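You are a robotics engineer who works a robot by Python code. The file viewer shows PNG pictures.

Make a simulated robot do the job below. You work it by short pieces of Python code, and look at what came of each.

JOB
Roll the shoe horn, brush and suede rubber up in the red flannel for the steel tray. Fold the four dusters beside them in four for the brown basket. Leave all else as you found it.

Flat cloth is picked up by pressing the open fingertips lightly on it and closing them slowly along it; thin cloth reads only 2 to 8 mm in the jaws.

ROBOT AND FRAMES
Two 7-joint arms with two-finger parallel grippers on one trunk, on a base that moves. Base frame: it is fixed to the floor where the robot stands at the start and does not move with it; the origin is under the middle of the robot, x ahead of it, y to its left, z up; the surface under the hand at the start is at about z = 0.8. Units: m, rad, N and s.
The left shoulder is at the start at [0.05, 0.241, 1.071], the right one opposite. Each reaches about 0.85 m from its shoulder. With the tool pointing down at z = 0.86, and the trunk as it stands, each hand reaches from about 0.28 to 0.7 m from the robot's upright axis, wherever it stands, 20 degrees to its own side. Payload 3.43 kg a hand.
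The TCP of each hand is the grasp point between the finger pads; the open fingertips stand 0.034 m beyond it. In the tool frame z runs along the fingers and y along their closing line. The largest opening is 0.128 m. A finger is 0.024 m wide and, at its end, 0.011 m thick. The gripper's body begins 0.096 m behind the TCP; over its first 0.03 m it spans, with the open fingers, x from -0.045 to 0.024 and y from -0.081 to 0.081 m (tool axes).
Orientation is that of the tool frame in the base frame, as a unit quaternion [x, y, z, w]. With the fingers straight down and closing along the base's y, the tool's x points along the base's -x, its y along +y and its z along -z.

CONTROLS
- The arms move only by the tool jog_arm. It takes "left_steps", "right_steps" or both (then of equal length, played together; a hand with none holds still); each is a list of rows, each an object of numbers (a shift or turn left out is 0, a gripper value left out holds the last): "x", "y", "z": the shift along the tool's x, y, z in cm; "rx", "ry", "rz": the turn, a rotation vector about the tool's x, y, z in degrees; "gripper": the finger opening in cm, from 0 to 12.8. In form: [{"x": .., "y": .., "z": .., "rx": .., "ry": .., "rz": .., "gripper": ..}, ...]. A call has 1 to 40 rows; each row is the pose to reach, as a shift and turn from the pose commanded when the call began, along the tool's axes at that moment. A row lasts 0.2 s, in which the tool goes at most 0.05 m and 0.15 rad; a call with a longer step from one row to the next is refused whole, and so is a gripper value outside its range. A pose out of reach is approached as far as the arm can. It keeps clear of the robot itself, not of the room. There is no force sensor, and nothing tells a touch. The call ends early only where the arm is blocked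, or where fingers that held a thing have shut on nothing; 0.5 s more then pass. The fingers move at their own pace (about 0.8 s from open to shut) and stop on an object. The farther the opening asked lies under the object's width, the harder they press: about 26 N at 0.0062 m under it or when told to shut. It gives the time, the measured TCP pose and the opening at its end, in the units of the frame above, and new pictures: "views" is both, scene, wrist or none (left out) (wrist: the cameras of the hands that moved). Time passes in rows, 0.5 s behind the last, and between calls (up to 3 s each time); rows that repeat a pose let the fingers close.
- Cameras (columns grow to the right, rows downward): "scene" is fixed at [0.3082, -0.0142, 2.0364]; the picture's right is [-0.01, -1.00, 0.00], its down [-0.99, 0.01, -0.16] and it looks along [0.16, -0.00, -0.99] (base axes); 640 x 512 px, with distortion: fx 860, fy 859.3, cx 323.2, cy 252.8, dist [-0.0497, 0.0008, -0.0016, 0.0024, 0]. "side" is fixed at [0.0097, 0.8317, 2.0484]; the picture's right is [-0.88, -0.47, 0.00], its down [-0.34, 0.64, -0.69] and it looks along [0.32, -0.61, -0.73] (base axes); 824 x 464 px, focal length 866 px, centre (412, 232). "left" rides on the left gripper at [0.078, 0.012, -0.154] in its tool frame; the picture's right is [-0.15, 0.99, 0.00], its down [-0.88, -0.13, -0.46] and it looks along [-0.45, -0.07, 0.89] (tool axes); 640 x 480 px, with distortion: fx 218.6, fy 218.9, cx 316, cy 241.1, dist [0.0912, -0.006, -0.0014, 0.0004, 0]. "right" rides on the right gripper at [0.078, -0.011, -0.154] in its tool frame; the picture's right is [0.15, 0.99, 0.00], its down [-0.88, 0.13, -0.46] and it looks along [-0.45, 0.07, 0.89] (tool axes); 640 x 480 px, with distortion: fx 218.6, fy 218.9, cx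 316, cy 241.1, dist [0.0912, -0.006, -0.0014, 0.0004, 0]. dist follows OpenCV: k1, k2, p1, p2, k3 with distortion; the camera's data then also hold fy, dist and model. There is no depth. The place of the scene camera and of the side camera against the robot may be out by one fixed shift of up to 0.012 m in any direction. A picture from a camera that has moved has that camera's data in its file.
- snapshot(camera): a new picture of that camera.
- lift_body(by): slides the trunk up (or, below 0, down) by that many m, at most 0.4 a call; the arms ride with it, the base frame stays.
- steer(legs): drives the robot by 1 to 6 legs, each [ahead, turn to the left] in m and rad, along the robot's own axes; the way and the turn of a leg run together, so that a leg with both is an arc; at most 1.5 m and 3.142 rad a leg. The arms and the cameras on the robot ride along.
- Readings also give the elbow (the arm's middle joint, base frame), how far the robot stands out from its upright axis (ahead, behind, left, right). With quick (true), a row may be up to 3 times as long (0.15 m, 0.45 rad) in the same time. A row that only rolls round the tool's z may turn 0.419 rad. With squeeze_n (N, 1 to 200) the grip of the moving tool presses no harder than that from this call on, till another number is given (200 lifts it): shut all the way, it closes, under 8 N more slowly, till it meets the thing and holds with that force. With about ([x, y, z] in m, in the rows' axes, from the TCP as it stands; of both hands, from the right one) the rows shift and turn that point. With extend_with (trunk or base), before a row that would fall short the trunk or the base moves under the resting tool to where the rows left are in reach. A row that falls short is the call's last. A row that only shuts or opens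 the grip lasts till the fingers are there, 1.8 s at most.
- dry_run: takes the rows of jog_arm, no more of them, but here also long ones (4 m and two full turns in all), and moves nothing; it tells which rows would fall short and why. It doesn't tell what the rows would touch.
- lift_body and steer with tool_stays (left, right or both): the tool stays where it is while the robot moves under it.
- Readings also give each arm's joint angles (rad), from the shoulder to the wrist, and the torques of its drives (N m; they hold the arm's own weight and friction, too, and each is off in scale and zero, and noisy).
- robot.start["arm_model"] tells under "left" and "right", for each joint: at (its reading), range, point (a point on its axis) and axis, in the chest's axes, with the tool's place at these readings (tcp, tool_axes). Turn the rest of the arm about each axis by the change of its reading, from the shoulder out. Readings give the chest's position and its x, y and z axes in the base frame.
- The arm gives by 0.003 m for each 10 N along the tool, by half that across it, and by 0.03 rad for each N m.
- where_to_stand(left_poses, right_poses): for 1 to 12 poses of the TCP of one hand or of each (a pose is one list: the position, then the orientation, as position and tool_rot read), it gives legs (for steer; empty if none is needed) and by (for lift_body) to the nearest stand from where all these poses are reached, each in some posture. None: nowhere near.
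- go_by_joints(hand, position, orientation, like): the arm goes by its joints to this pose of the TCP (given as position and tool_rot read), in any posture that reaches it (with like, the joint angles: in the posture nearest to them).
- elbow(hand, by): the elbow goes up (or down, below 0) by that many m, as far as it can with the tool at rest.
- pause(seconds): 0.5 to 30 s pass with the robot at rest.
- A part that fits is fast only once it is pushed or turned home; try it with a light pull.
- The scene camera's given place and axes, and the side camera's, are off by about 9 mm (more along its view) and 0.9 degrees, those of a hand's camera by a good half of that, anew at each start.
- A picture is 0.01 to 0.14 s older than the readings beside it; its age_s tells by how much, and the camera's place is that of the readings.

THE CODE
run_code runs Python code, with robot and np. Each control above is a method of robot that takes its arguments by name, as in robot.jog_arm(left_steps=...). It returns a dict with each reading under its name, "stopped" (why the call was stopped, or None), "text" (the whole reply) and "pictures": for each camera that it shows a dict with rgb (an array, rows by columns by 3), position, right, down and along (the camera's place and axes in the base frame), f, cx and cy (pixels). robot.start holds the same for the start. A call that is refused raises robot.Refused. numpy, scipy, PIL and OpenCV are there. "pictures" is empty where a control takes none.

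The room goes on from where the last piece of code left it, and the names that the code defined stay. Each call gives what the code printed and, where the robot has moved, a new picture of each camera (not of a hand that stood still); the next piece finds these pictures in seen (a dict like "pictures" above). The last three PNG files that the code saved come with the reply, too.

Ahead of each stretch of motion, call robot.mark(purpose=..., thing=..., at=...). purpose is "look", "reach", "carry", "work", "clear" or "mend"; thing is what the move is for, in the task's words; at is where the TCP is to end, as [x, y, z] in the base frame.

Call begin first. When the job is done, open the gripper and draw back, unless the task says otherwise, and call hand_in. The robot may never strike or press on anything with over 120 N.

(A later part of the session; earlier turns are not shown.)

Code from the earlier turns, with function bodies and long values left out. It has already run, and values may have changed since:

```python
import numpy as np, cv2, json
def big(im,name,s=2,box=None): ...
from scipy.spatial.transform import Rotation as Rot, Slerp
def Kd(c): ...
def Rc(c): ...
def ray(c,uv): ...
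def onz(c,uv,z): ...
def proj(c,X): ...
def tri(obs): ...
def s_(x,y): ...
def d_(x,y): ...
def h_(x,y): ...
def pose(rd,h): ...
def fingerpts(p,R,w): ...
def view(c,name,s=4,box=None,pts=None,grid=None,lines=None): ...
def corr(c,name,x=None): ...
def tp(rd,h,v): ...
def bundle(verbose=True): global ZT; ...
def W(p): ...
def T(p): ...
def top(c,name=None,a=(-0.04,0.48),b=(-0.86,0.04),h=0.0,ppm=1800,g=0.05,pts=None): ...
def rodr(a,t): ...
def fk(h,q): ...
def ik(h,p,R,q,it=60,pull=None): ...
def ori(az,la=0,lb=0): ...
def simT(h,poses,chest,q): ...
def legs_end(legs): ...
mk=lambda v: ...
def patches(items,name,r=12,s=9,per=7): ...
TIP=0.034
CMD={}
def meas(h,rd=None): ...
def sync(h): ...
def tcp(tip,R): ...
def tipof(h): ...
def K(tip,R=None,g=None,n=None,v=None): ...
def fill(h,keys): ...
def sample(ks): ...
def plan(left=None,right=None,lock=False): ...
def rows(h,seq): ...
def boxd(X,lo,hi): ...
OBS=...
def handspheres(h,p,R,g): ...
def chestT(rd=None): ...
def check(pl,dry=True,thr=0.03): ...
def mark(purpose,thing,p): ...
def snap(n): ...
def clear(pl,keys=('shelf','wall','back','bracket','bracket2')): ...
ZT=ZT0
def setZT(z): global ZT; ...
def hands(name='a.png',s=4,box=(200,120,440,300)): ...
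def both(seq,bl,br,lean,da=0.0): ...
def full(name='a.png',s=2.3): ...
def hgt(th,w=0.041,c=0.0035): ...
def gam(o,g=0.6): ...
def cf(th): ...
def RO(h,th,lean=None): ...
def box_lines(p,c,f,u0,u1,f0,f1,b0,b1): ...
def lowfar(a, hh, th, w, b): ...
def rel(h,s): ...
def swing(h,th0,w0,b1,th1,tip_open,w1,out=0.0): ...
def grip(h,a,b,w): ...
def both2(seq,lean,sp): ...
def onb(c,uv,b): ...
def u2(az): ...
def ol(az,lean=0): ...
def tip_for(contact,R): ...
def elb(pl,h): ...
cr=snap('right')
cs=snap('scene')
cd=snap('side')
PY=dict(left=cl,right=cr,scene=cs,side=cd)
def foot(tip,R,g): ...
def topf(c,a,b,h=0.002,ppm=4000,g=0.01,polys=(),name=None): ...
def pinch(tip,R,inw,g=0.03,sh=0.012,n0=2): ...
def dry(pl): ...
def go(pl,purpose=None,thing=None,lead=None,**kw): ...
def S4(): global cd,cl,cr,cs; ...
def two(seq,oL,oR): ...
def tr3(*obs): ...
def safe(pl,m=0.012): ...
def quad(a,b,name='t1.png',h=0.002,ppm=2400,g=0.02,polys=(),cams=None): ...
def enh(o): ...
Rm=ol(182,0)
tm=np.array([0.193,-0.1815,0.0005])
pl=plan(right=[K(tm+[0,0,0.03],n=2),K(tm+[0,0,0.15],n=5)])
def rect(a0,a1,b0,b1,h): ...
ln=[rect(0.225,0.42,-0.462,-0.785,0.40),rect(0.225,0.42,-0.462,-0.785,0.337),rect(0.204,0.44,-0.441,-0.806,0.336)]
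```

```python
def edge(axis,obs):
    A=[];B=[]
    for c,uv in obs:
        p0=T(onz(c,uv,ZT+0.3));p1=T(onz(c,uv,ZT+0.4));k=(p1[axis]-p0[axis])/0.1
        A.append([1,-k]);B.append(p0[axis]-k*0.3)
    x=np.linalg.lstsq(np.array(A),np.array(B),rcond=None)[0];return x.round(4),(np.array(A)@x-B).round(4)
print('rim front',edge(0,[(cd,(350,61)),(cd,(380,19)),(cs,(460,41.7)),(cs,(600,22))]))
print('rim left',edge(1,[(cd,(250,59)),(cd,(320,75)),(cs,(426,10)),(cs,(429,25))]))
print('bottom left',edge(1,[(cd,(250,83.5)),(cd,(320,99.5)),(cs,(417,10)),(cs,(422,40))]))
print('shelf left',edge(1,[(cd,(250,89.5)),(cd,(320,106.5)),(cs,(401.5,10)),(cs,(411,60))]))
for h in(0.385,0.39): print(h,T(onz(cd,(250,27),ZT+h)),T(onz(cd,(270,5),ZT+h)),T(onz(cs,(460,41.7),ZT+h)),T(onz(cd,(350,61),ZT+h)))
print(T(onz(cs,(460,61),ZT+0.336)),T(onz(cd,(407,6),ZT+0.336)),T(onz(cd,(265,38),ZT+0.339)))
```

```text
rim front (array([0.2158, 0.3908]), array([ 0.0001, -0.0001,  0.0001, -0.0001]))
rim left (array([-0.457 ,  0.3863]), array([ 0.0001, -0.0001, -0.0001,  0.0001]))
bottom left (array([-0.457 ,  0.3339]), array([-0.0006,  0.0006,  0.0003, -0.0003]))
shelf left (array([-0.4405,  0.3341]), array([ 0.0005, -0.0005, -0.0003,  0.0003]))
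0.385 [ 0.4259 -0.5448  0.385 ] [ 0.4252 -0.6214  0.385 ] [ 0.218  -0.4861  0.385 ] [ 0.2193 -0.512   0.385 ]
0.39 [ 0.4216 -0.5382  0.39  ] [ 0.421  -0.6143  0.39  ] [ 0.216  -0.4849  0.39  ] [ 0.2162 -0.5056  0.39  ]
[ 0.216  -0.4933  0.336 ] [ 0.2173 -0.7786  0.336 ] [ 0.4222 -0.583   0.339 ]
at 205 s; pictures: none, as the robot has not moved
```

```python
OBS.update({'bkF':([0.215,-0.788,0.33],[0.22,-0.456,0.391]),'bkL':([0.215,-0.461,0.33],[0.425,-0.456,0.391]),'bkB':([0.42,-0.788,0.33],[0.425,-0.456,0.391]),'bkR':([0.215,-0.788,0.33],[0.425,-0.783,0.391])})
def clothclear(pl,h='right',ln=0.11,w=0.065,keys=('shelf','bkF','bkL','bkB','bkR','back','wall','tray')):
    out={}
    for i,(p,R,g) in enumerate(pl[h]):
        t=p+R.apply([0,0,TIP]);x=R.apply([1,0,0]);z=R.apply([0,0,1])*[1,1,0]
        X=np.array([t+s*w*x+0.015*z-[0,0,d] for s in(-1,0,1) for d in np.linspace(0,ln,5)])
        for k in keys:
            d=boxd(X,*OBS[k]).min()
            if d<out.get(k,(0.04,))[0]: out[k]=(round(float(d),3),i)
    return out
def tb(az,th):
    """fingers point away from me (azimuth az-90) by th degrees"""
    return Rot.from_euler('z',az-90,degrees=True)*ori(90,-th,0)
def carry_keys(bt,azt=90):
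    return [K((0.17,-0.24,0.32),tb(150,14)),K((0.19,-0.35,0.49),tb(115,36)),K((0.27,(bt-0.35)/2-0.02,0.53),tb(azt+5,50)),K((0.355,bt+0.005,0.505),tb(azt,54)),K((0.378,bt,0.462),tb(azt,52))]
def lay_keys(bt,fl=0.34,azt=90,a0=0.378):
    return [K((a0-0.008,bt,fl+0.095),tb(azt,50),n=2),K((a0-0.035,bt,fl+0.078),tb(azt,48),n=2),K((a0-0.064,bt,fl+0.048),tb(azt,45),n=2),K((a0-0.085,bt,fl+0.015),tb(azt,41),n=2)]
for bt in(-0.545,-0.70):
    pl=plan(right=carry_keys(bt)+lay_keys(bt));check(pl,dry=False);print(clothclear(plan(right=carry_keys(bt))),dry(pl));print(elb(pl,'right')[::5].round(2))
```

```text
right 31 rows; ikerr 0.000 lim 0.28 (1, 14) q [ 2.53  0.96 -2.01  1.47 -1.39  1.34 -1.13] near: {'bkF': (0.012, 30, 'hand26')}
hands apart 0.099 at row 0
{'bkF': (0.025, 13), 'bkL': (0.013, 13), 'bkB': (0.03, 22), 'shelf': (0.015, 22)} every row is in reach
[[ 0.02 -0.45  0.43]
 [-0.04 -0.52  0.48]
 [-0.11 -0.56  0.51]
 [-0.13 -0.59  0.5 ]
 [-0.09 -0.59  0.48]
 [-0.1  -0.61  0.45]
 [-0.13 -0.65  0.43]]
right 33 rows; ikerr 0.006 lim 0.14 (4, 23) q [ 2.46  1.06 -1.96  1.07 -1.37  1.4  -1.61] near: {'bkF': (0.012, 32, 'hand26')}
hands apart 0.099 at row 0
{'bkF': (0.021, 13), 'bkL': (0.011, 13), 'bkR': (0.018, 24), 'shelf': (0.015, 24), 'bkB': (0.03, 24)} right hand would fall short: row 23, 24, 25 (row 23: joint 4 at its end (1 is at the shoulder); short by 0.022 m and 0.017 rad; another posture of the arm reaches the last pose; with extend_with the robot looks for a place from which the rows are in reach)
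[[ 0.02 -0.45  0.43]
 [-0.04 -0.52  0.48]
 [-0.11 -0.56  0.51]
 [-0.14 -0.6   0.49]
 [-0.09 -0.59  0.48]
 [-0.05 -0.57  0.45]
 [-0.12 -0.66  0.41]]
at 206 s; pictures: scene, side
```

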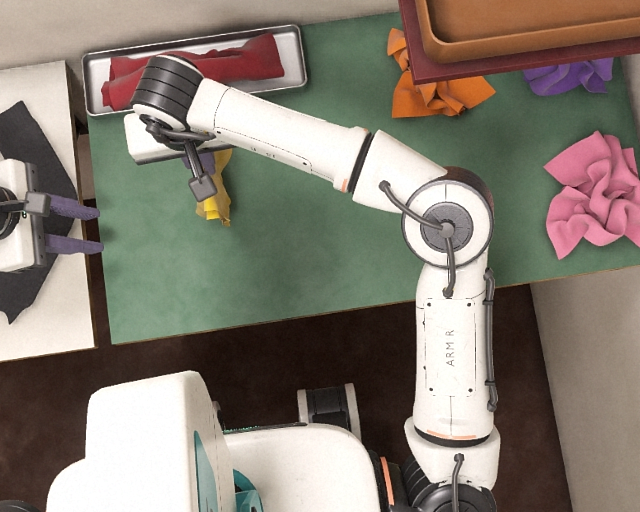

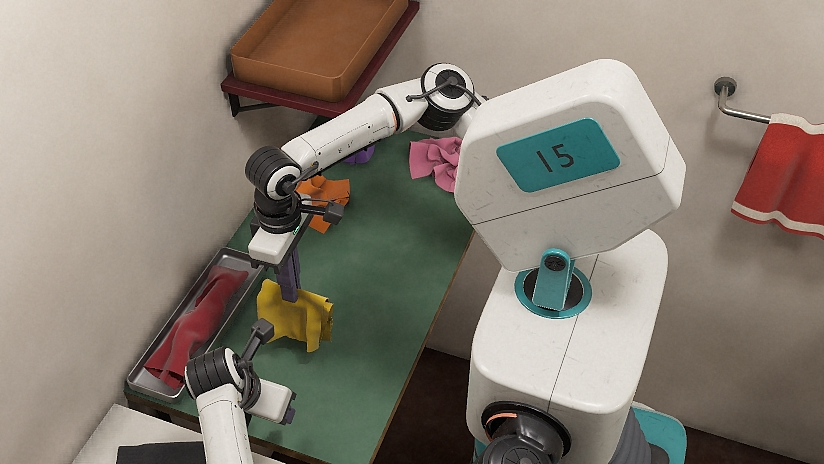

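```python
def carry_keys(bt,azt=90,top_=52):
    return [K((0.17,-0.23,0.33),tb(150,14)),K((0.19,-0.335,0.505),tb(115,36)),K((0.27,(bt-0.35)/2-0.02,0.54),tb(azt+5,top_-2)),K((0.355,bt+0.005,0.51),tb(azt,top_+2)),K((0.378,bt,0.462),tb(azt,top_))]
bt=-0.548
pl=plan(right=carry_keys(bt));safe(pl);print(clothclear(pl))
rd=go(pl,'carry','yellow duster');S4();view(cd,'t1.png',7,box=(210,0,430,130));view(cr,'t2.png',3,box=(140,40,540,320))
```

```text
{'bkF': (0.035, 13), 'bkL': (0.019, 20), 'bkB': (0.03, 22), 'shelf': (0.015, 22)}
right t=211.4 tip [ 0.3797 -0.5492  0.4609] off mm [ 1.8 -1.4 -1. ] rot 0.4 grip 0.0032 elbow [-0.08 -0.59  0.46] q [ 2.44  0.69 -1.94  0.95 -1.33  1.24 -1.36] tq [12.13, -6.89, 3.7, -3.34, -0.36, -0.78, 0.2]
at 212 s; pictures: scene, right, side, t1.png, t2.png
```

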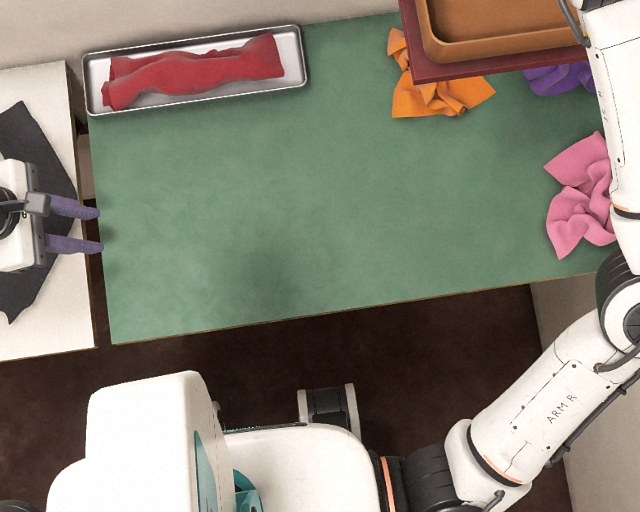

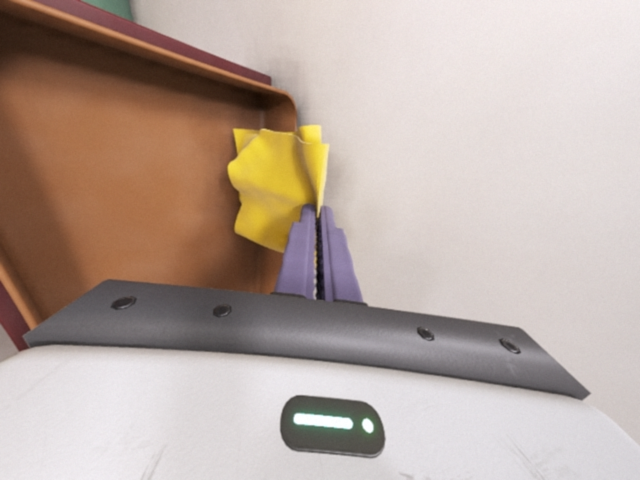

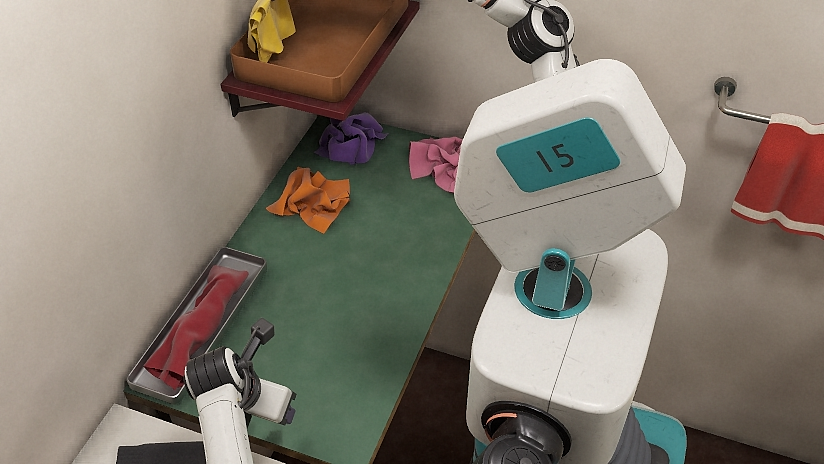

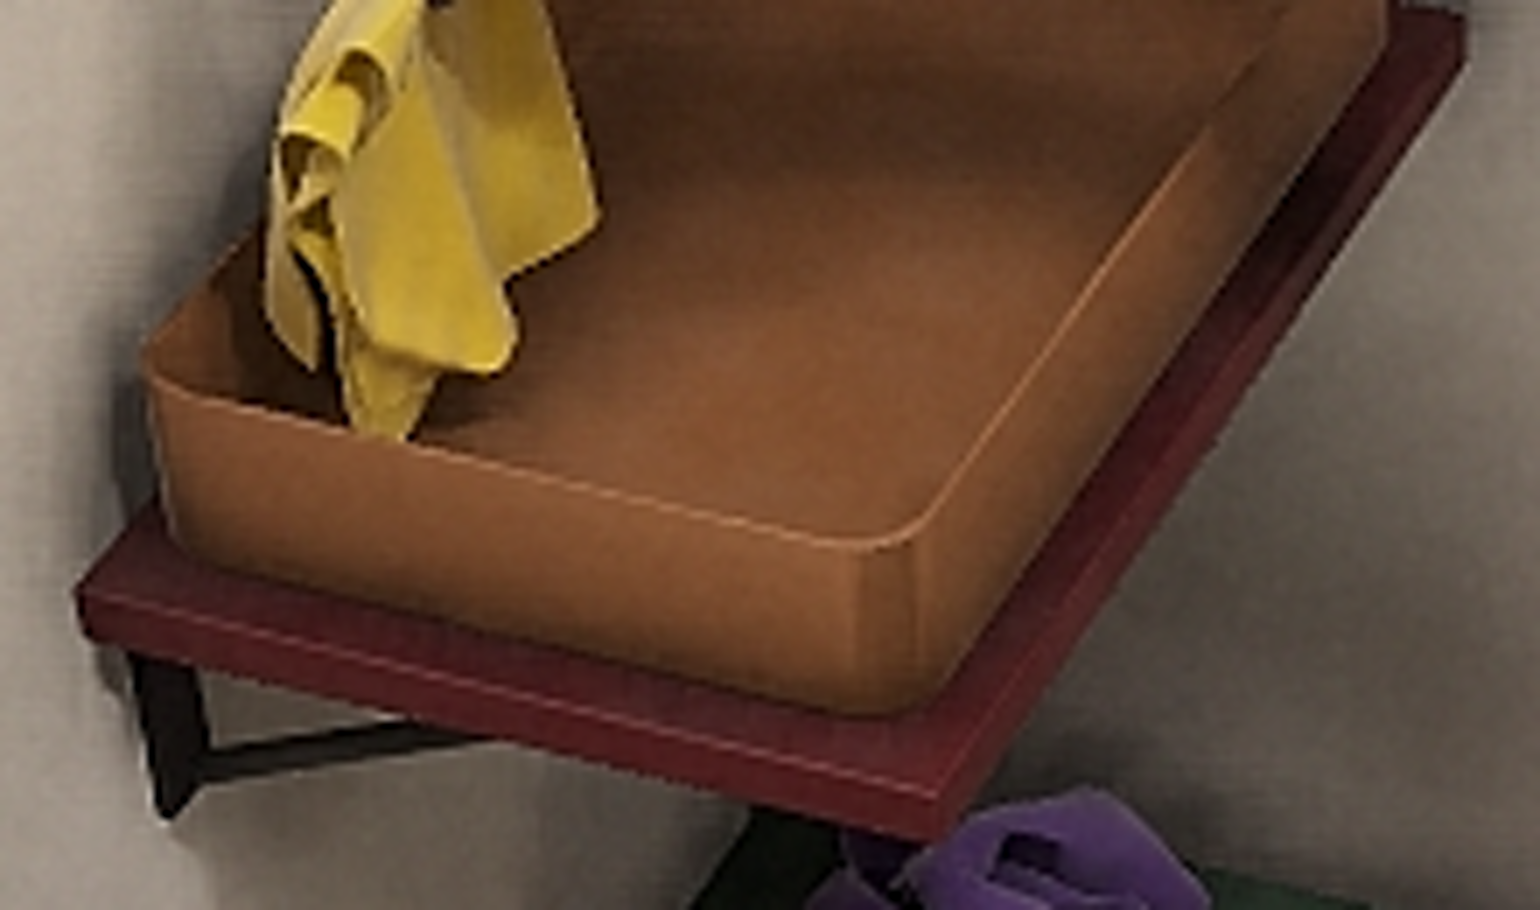

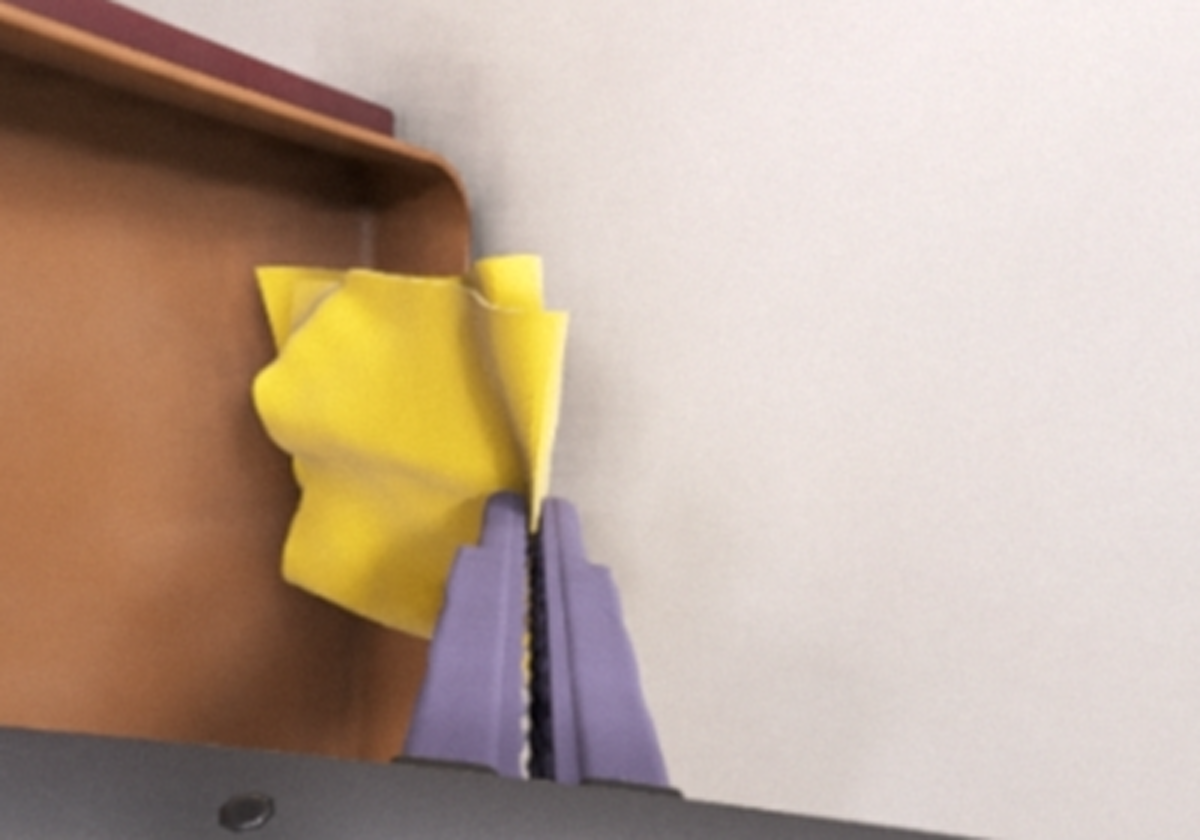

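```python
print(tr3((cd,(282.9,52.1)),(cr,(225,168))));print(tr3((cd,(295.7,30.7)),(cr,(235,231.7))))
for h in(0.35,0.36,0.37): 
    X=onz(cr,(225.5,129),ZT+h);print(T(X).round(3),proj(cd,X.reshape(1,3)).round(1))
X=[onz(cr,(262,140),ZT+0.339),onz(cr,(258,240),ZT+0.339)];print([T(x).round(3) for x in X])
```

```text
(array([ 0.3566, -0.5285,  0.3595]), [array([-0.2, -0.1]), array([-0.4,  0. ])])
(array([ 0.3684, -0.6035,  0.3544]), [array([-0.2, -0.1]), array([-0.3,  0. ])])
[ 0.366 -0.496  0.35 ] [[270.1  65.8]]
[ 0.36  -0.495  0.36 ] [[272.4  62. ]]
[ 0.353 -0.494  0.37 ] [[274.8  58.2]]
[array([ 0.419, -0.503,  0.339]), array([ 0.416, -0.637,  0.339])]
at 212 s; pictures: none, as the robot has not moved
```

```python
def lay_keys(bt,fl=0.339,azt=90):
    return [K((0.392,bt,fl+0.107),tb(azt,52),n=2),K((0.372,bt,fl+0.098),tb(azt,51),n=2),K((0.343,bt,fl+0.089),tb(azt,49),n=2),K((0.312,bt,fl+0.064),tb(azt,45),n=2),K((0.293,bt,fl+0.037),tb(azt,40),n=2),K((0.283,bt,fl+0.015),tb(azt,35),n=2)]
pl=plan(right=lay_keys(bt));check(pl,dry=False)
rd=go(pl,'carry','yellow duster');S4();view(cd,'t1.png',7,box=(210,0,430,130));view(cr,'t2.png',3,box=(140,40,540,320))
```

```text
right 12 rows; ikerr 0.000 lim 0.42 (1, 8) q [ 2.53  0.9  -2.03  1.36 -1.31  1.44 -1.19] near: {'bkF': (0.013, 11, 'hand27')}
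hands apart 0.453 at row 11
right t=215.9 tip [ 0.284  -0.5483  0.353 ] off mm [ 1.1 -0.3 -1. ] rot 0.3 grip 0.0032 elbow [-0.12 -0.64  0.44] q [ 2.52  0.9  -2.02  1.36 -1.31  1.44 -1.19] tq [10.47, -7.47, 4.59, -3.33, -0.42, -0.56, 0.14]
at 216 s; pictures: scene, right, side, t1.png, t2.png
```

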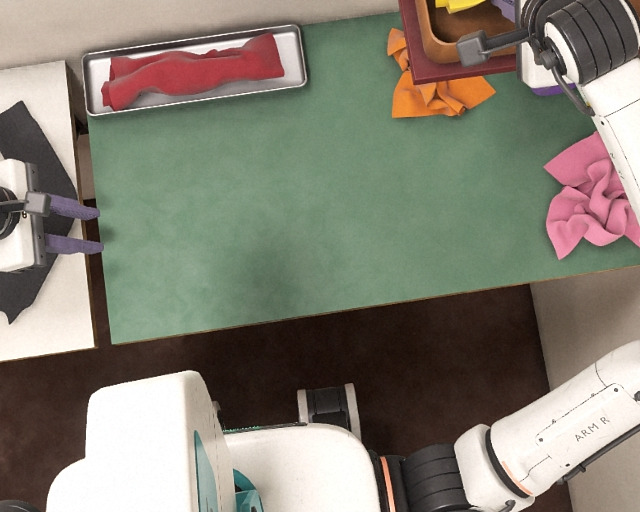

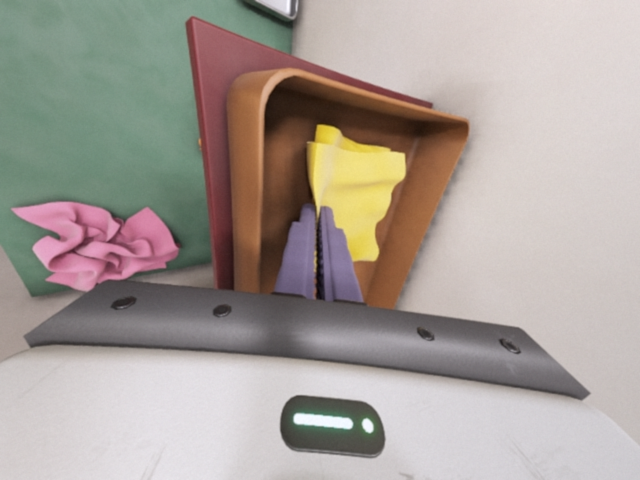

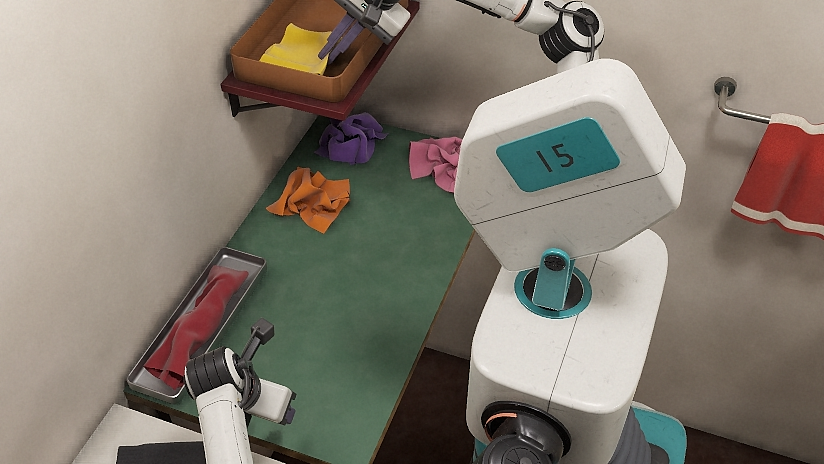

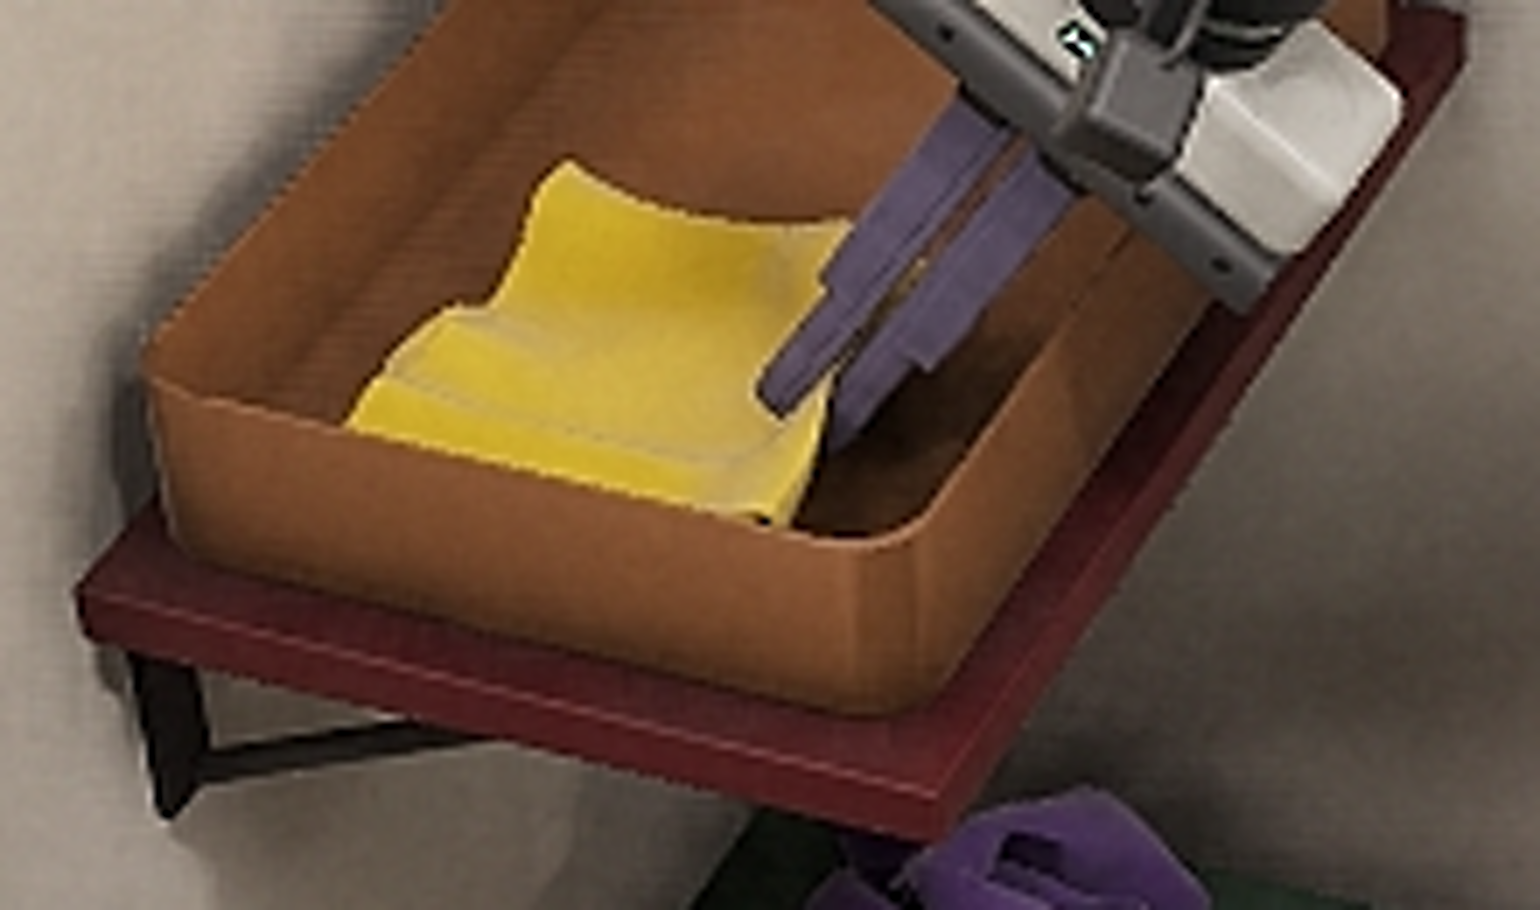

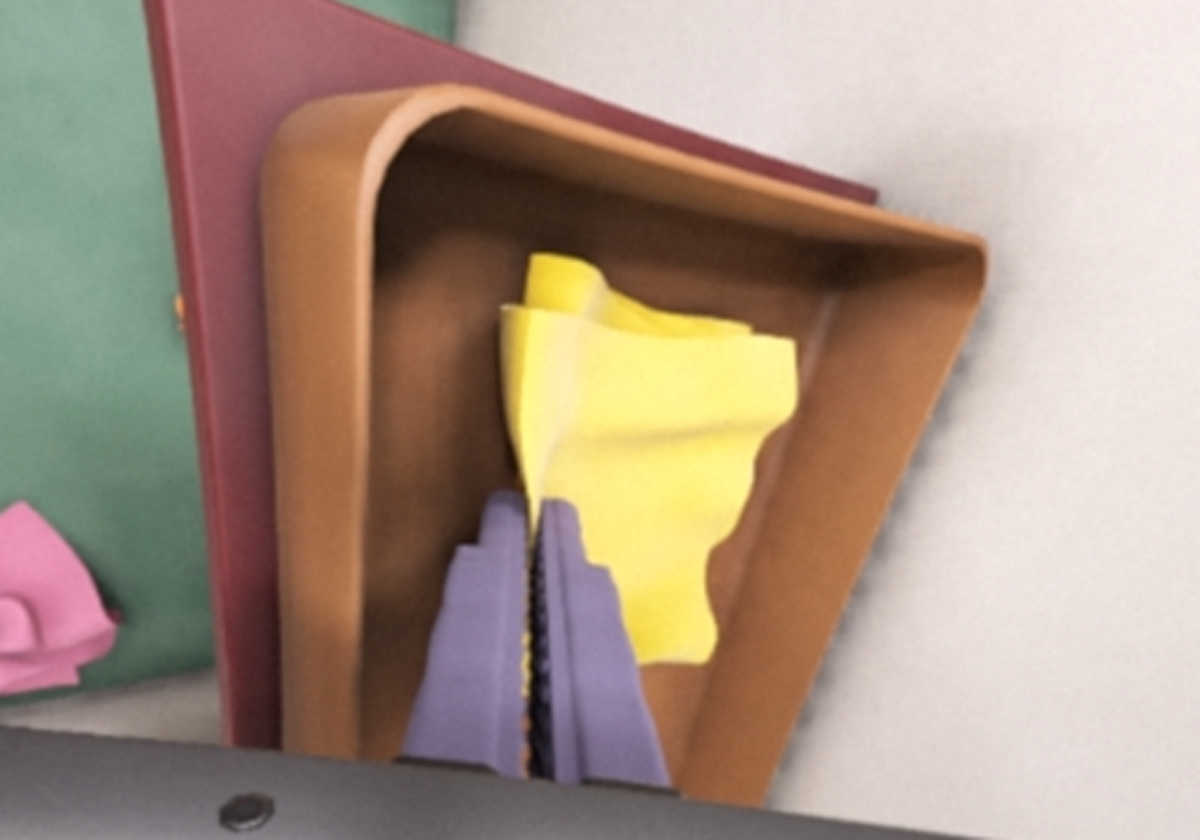

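```python
t0=tipof('right');R_=CMD['right'][1];zt=R_.apply([0,0,1]);up=np.array([zt[2]*-1,0,zt[0]])
pl=plan(right=[K(t0+0.002*up,None,0.016,n=3),K(t0+0.004*up-0.04*zt,None,0.018,n=2),K(t0+0.012*up-0.085*zt,None,0.02,n=2)]);check(pl,dry=False)
rd=go(pl,'clear','yellow duster');S4();view(cd,'t1.png',7,box=(210,0,430,130));view(cr,'t2.png',4,box=(220,60,520,300))
quad((0.21,0.43),(-0.68,-0.45),'t3.png',h=0.346,ppm=3500,cams=((cr,cd),))
```

```text
right 7 rows; ikerr 0.000 lim 0.32 (1, 6) q [ 2.64  0.83 -1.97  1.22 -1.26  1.62 -1.25] near: {'bkF': (0.004, 3, 'hand27')}
hands apart 0.454 at row 0
right t=218.2 tip [ 0.2453 -0.5485  0.4301] off mm [ 1.3 -0.7 -0.4] rot 0.4 grip 0.0202 elbow [-0.14 -0.62  0.47] q [ 2.64  0.83 -1.98  1.22 -1.25  1.62 -1.25] tq [8.82, -8.45, 3.81, -3.51, -0.42, -0.53, 0.09]
at 218 s; pictures: scene, right, side, t1.png, t2.png, t3.png
```

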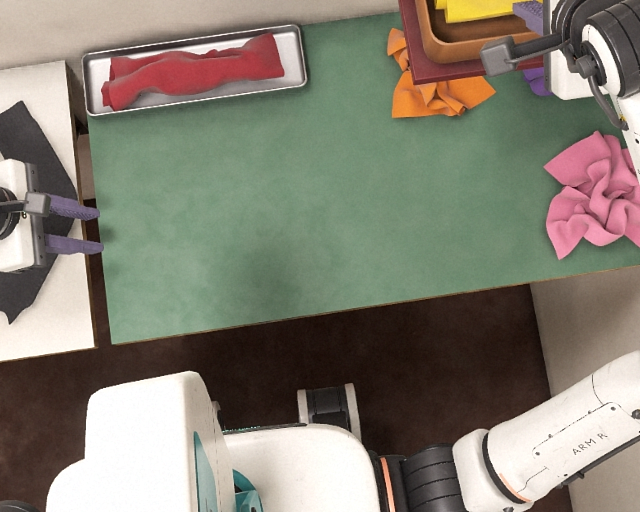

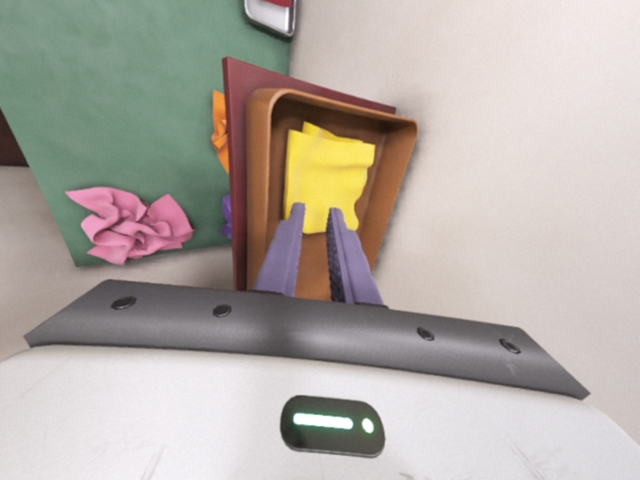

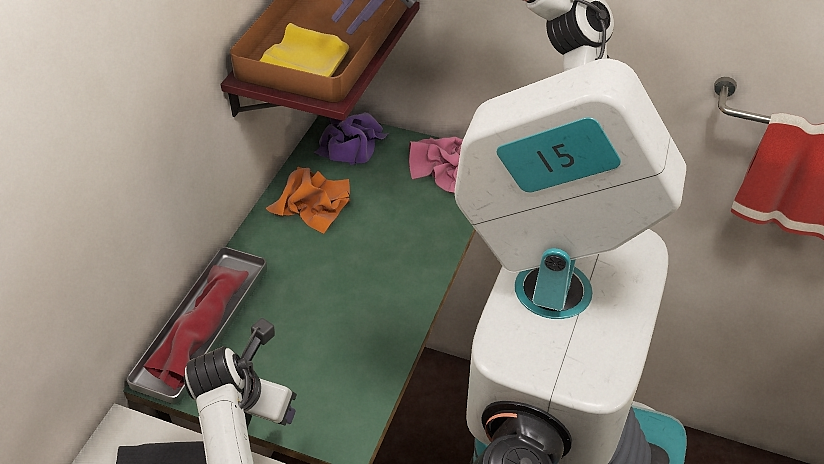

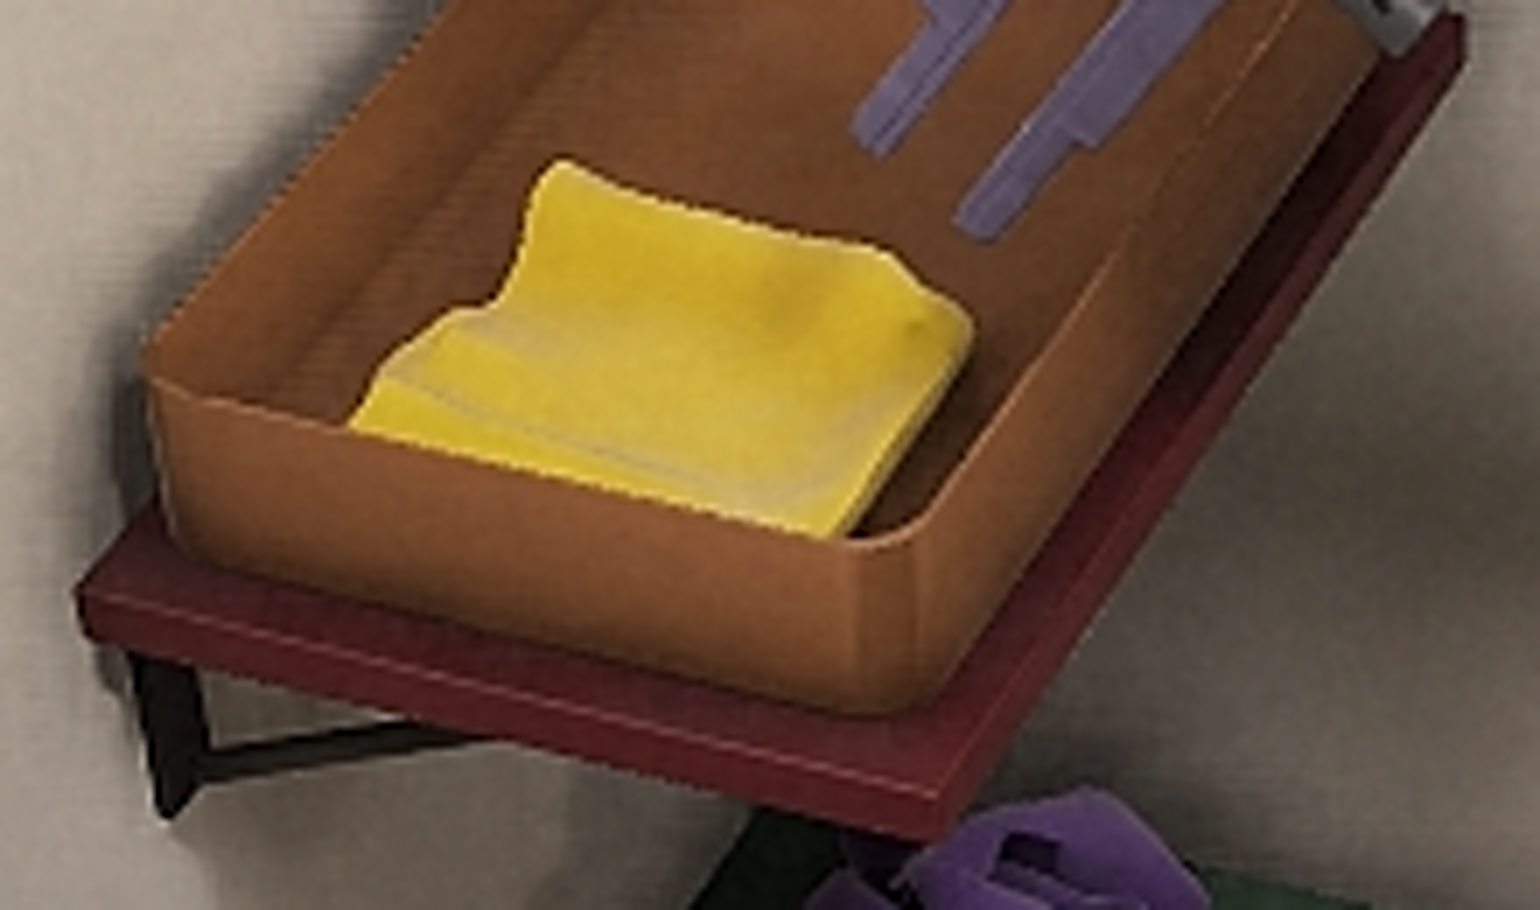

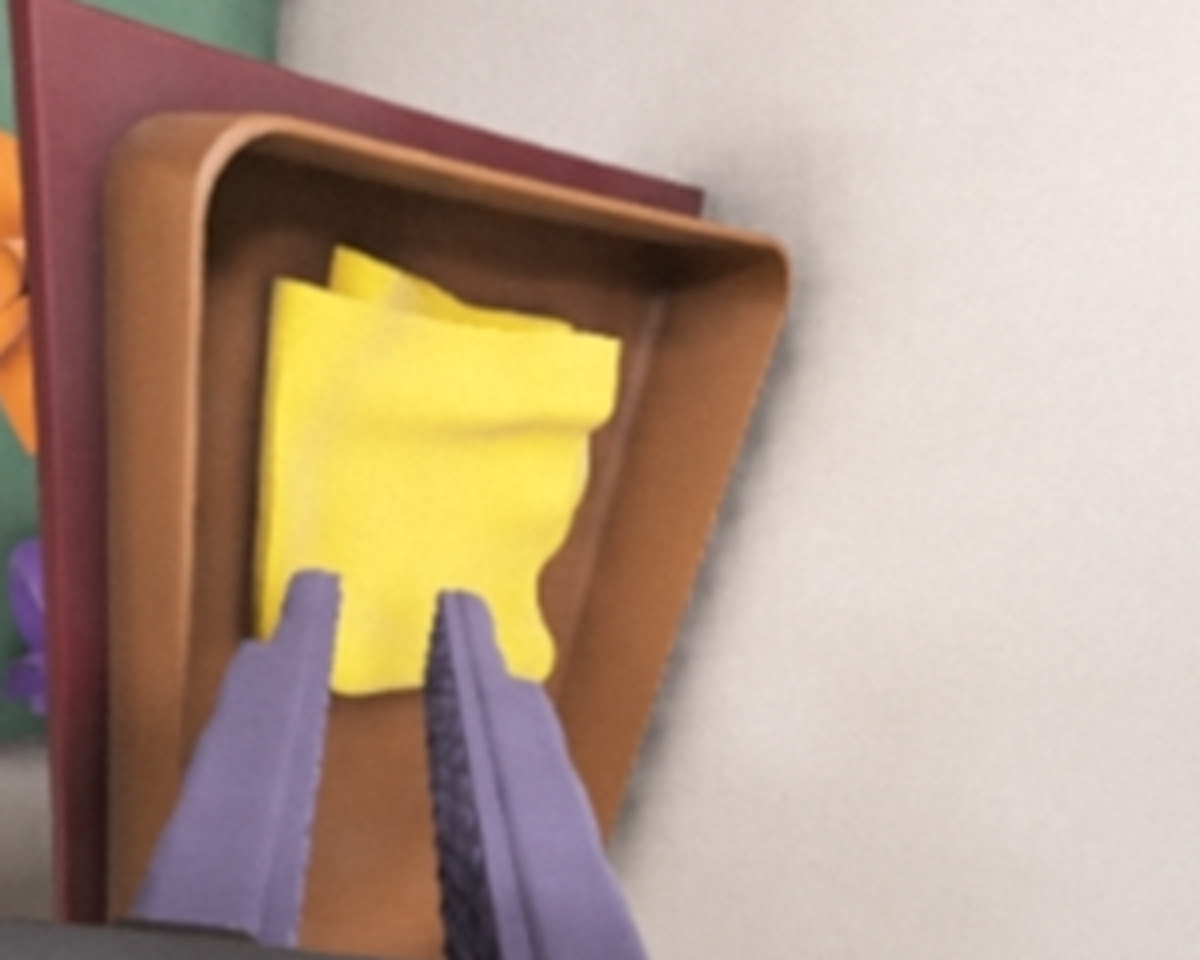

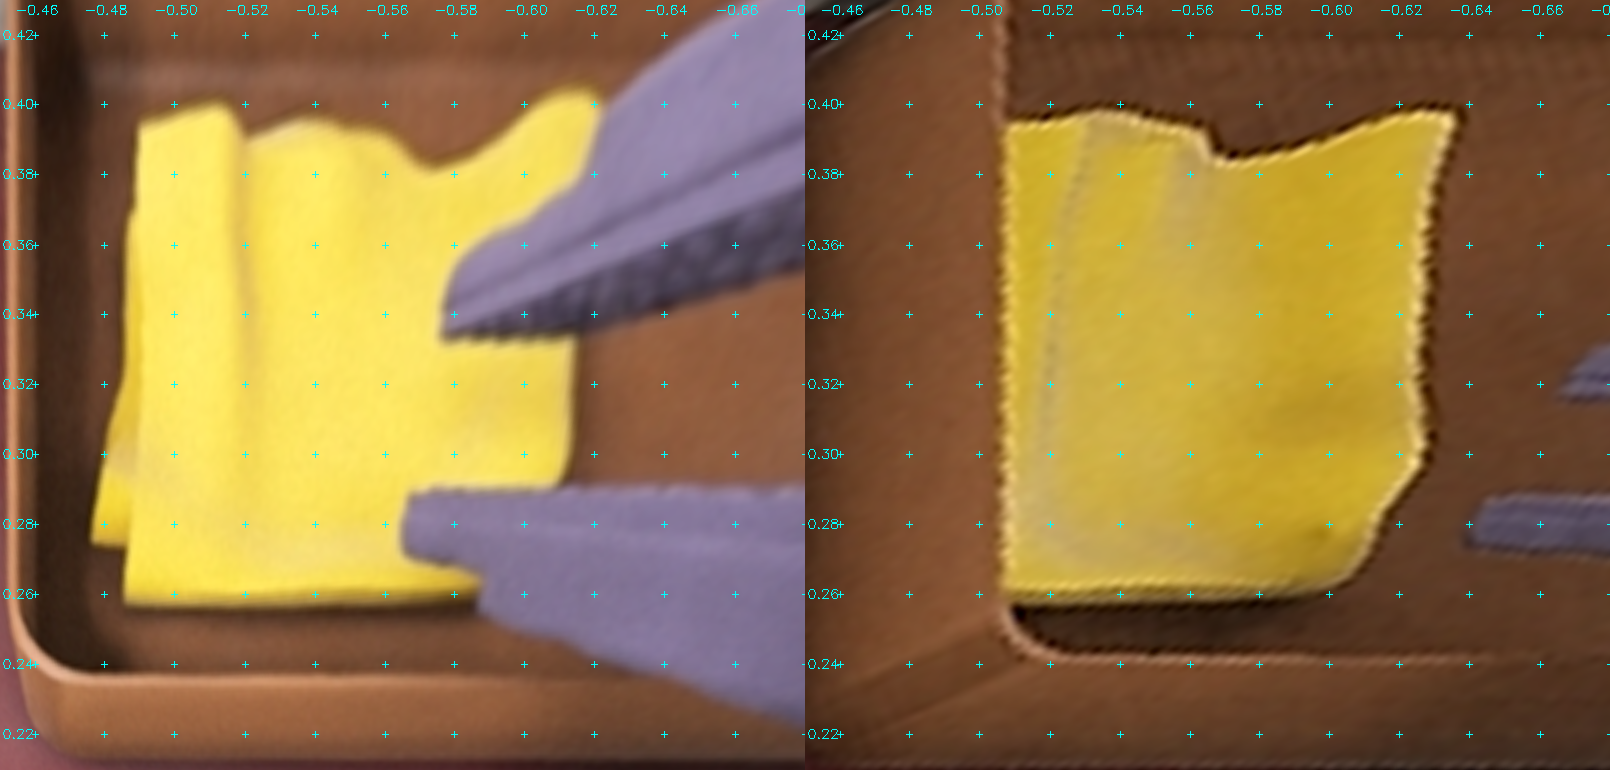

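```python
quad((-0.01,0.23),(-0.83,-0.62),'t1.png',h=0.003,ppm=3000,g=0.02,cams=((cs,cr),(PY['left'],cd)))
```

```text
at 218 s; pictures: t1.png
```

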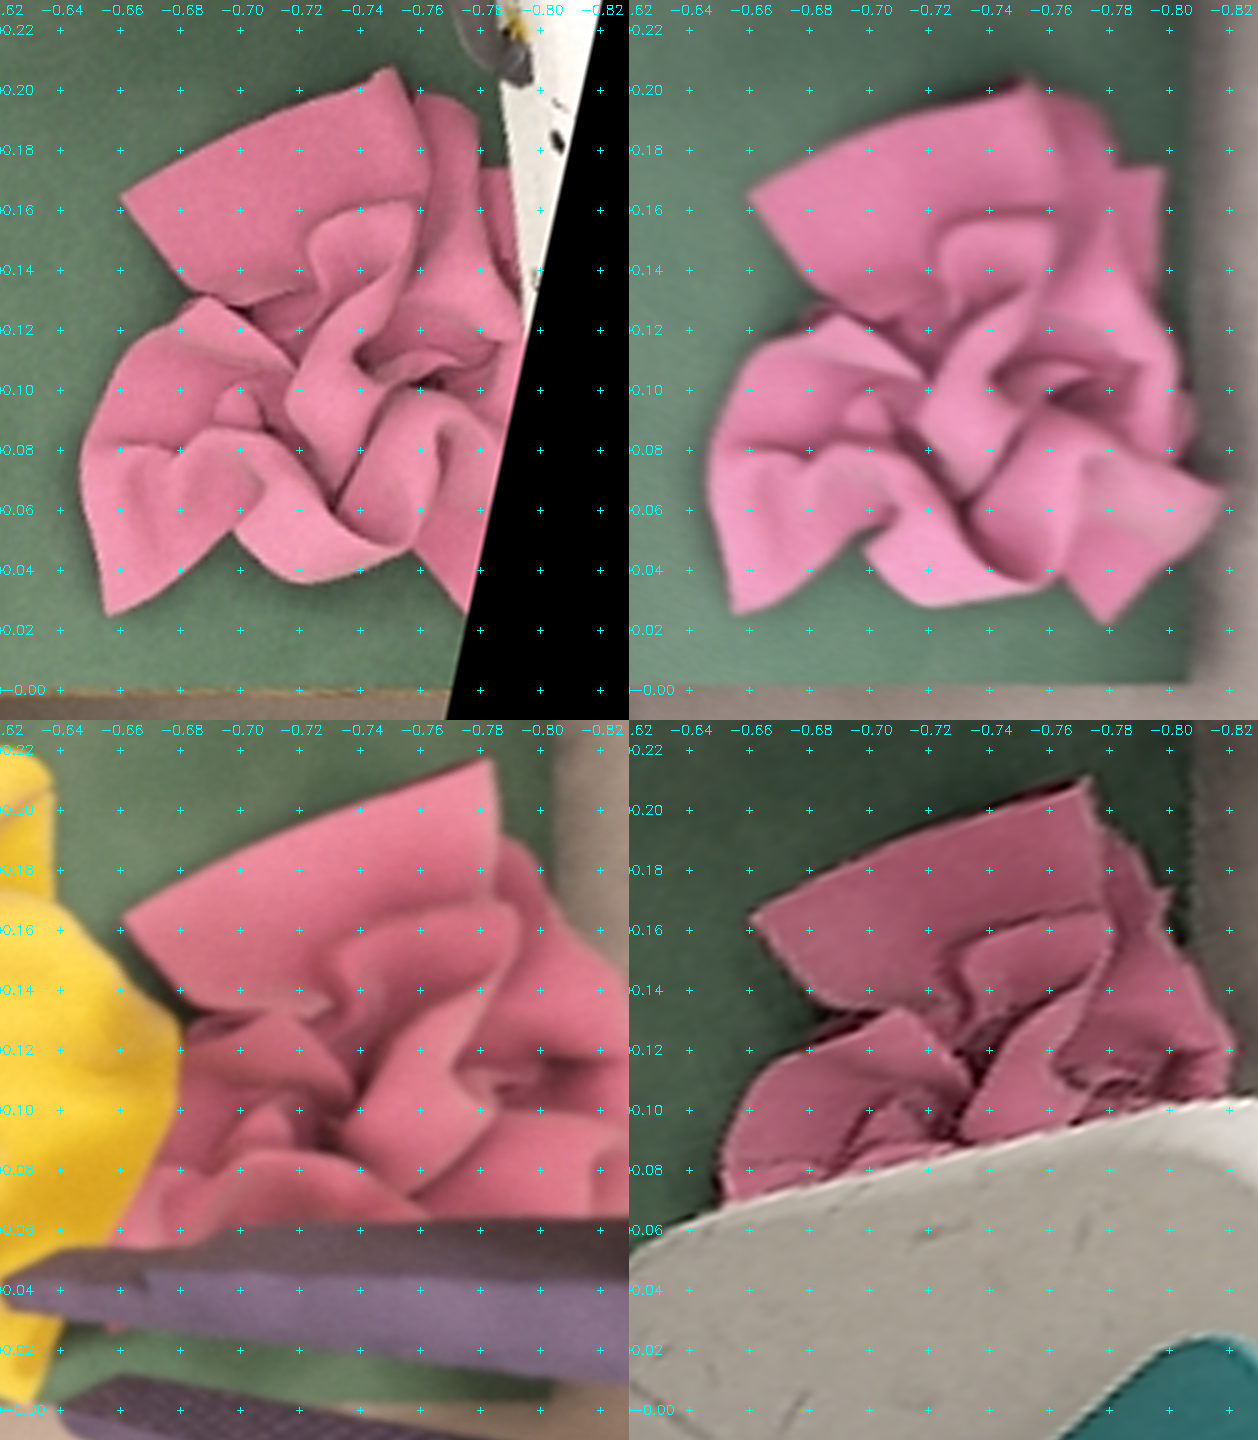

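```python
Rp=ol(82,0);cp_=np.array([0.103,-0.6735,0])
Rk=[K((0.15,-0.575,0.40),ori(88,-26,4),0.04),K((0.115,-0.63,0.22),ori(85,-10,8),0.08),K(cp_+[0,0,0.05],ol(82,-3),0.108),K(cp_+[0,0,0.012],Rp,0.108,n=2),K(cp_+[0,0,0.0],Rp,0.108,n=2)]
Sk=[K(cp_+[0.002,0.02,0.0],Rp,n=2),K((0.125,-0.44,0.0),ol(86,0),0.118,n=6),K((0.135,-0.19,0.0),ol(90,0),0.126,n=7)]
pl=plan(right=Rk+Sk);check(pl,dry=False);print(elb(pl,'right')[::3].round(2));print(dry(pl))
```

```text
right 33 rows; ikerr 0.000 lim 0.12 (3, 17) q [ 1.98  0.18 -2.07  1.68 -1.18  1.14 -0.28] near: {}
hands apart 0.087 at row 32
[[-0.16 -0.64  0.46]
 [-0.18 -0.66  0.44]
 [-0.19 -0.69  0.4 ]
 [-0.19 -0.7   0.35]
 [-0.2  -0.71  0.32]
 [-0.19 -0.71  0.31]
 [-0.19 -0.71  0.31]
 [-0.17 -0.7   0.33]
 [-0.1  -0.66  0.37]
 [-0.03 -0.6   0.39]
 [ 0.02 -0.51  0.4 ]]
every row is in reach
at 218 s; pictures: scene, side
```

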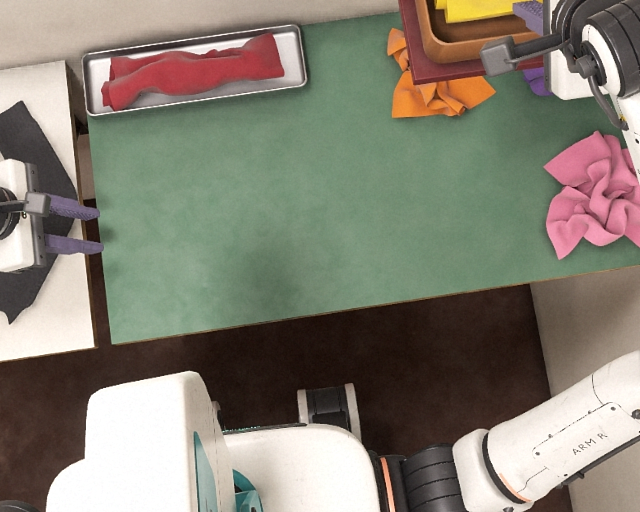

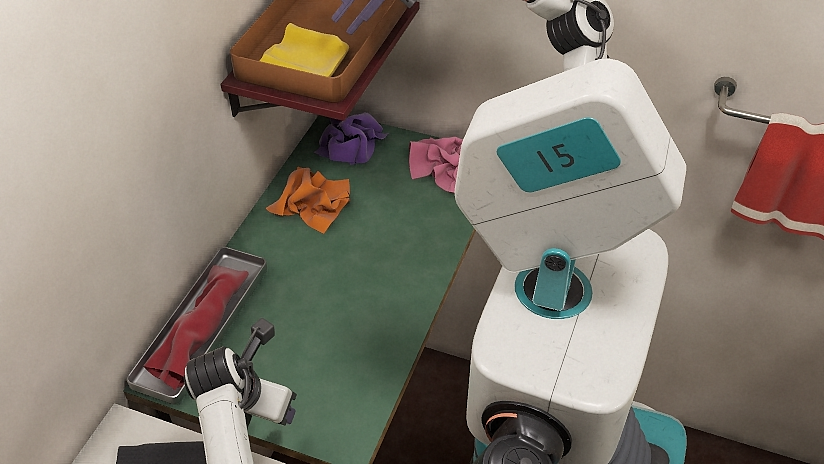

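```python
Rk[0]=K((0.135,-0.575,0.41),ori(88,-26,4),0.04);Rk[1]=K((0.105,-0.63,0.22),ori(85,-10,8),0.08)
pl=plan(right=Rk);safe(pl,0.03)
rd=go(pl,'reach','pink duster');S4();view(cr,'t2.png',3,box=(140,100,540,320))
```

```text
right t=222.3 tip [ 0.1036 -0.674   0.0022] off mm [ 0.6 -0.4  2.2] rot 0.2 grip 0.1081 elbow [-0.19 -0.71  0.3 ] q [ 2.09  1.43 -2.17  1.66 -1.51  1.49 -1.24] tq [5.33, -6.54, 4.08, -1.12, -0.2, -0.39, 0.16]
at 222 s; pictures: scene, right, side, t2.png
```

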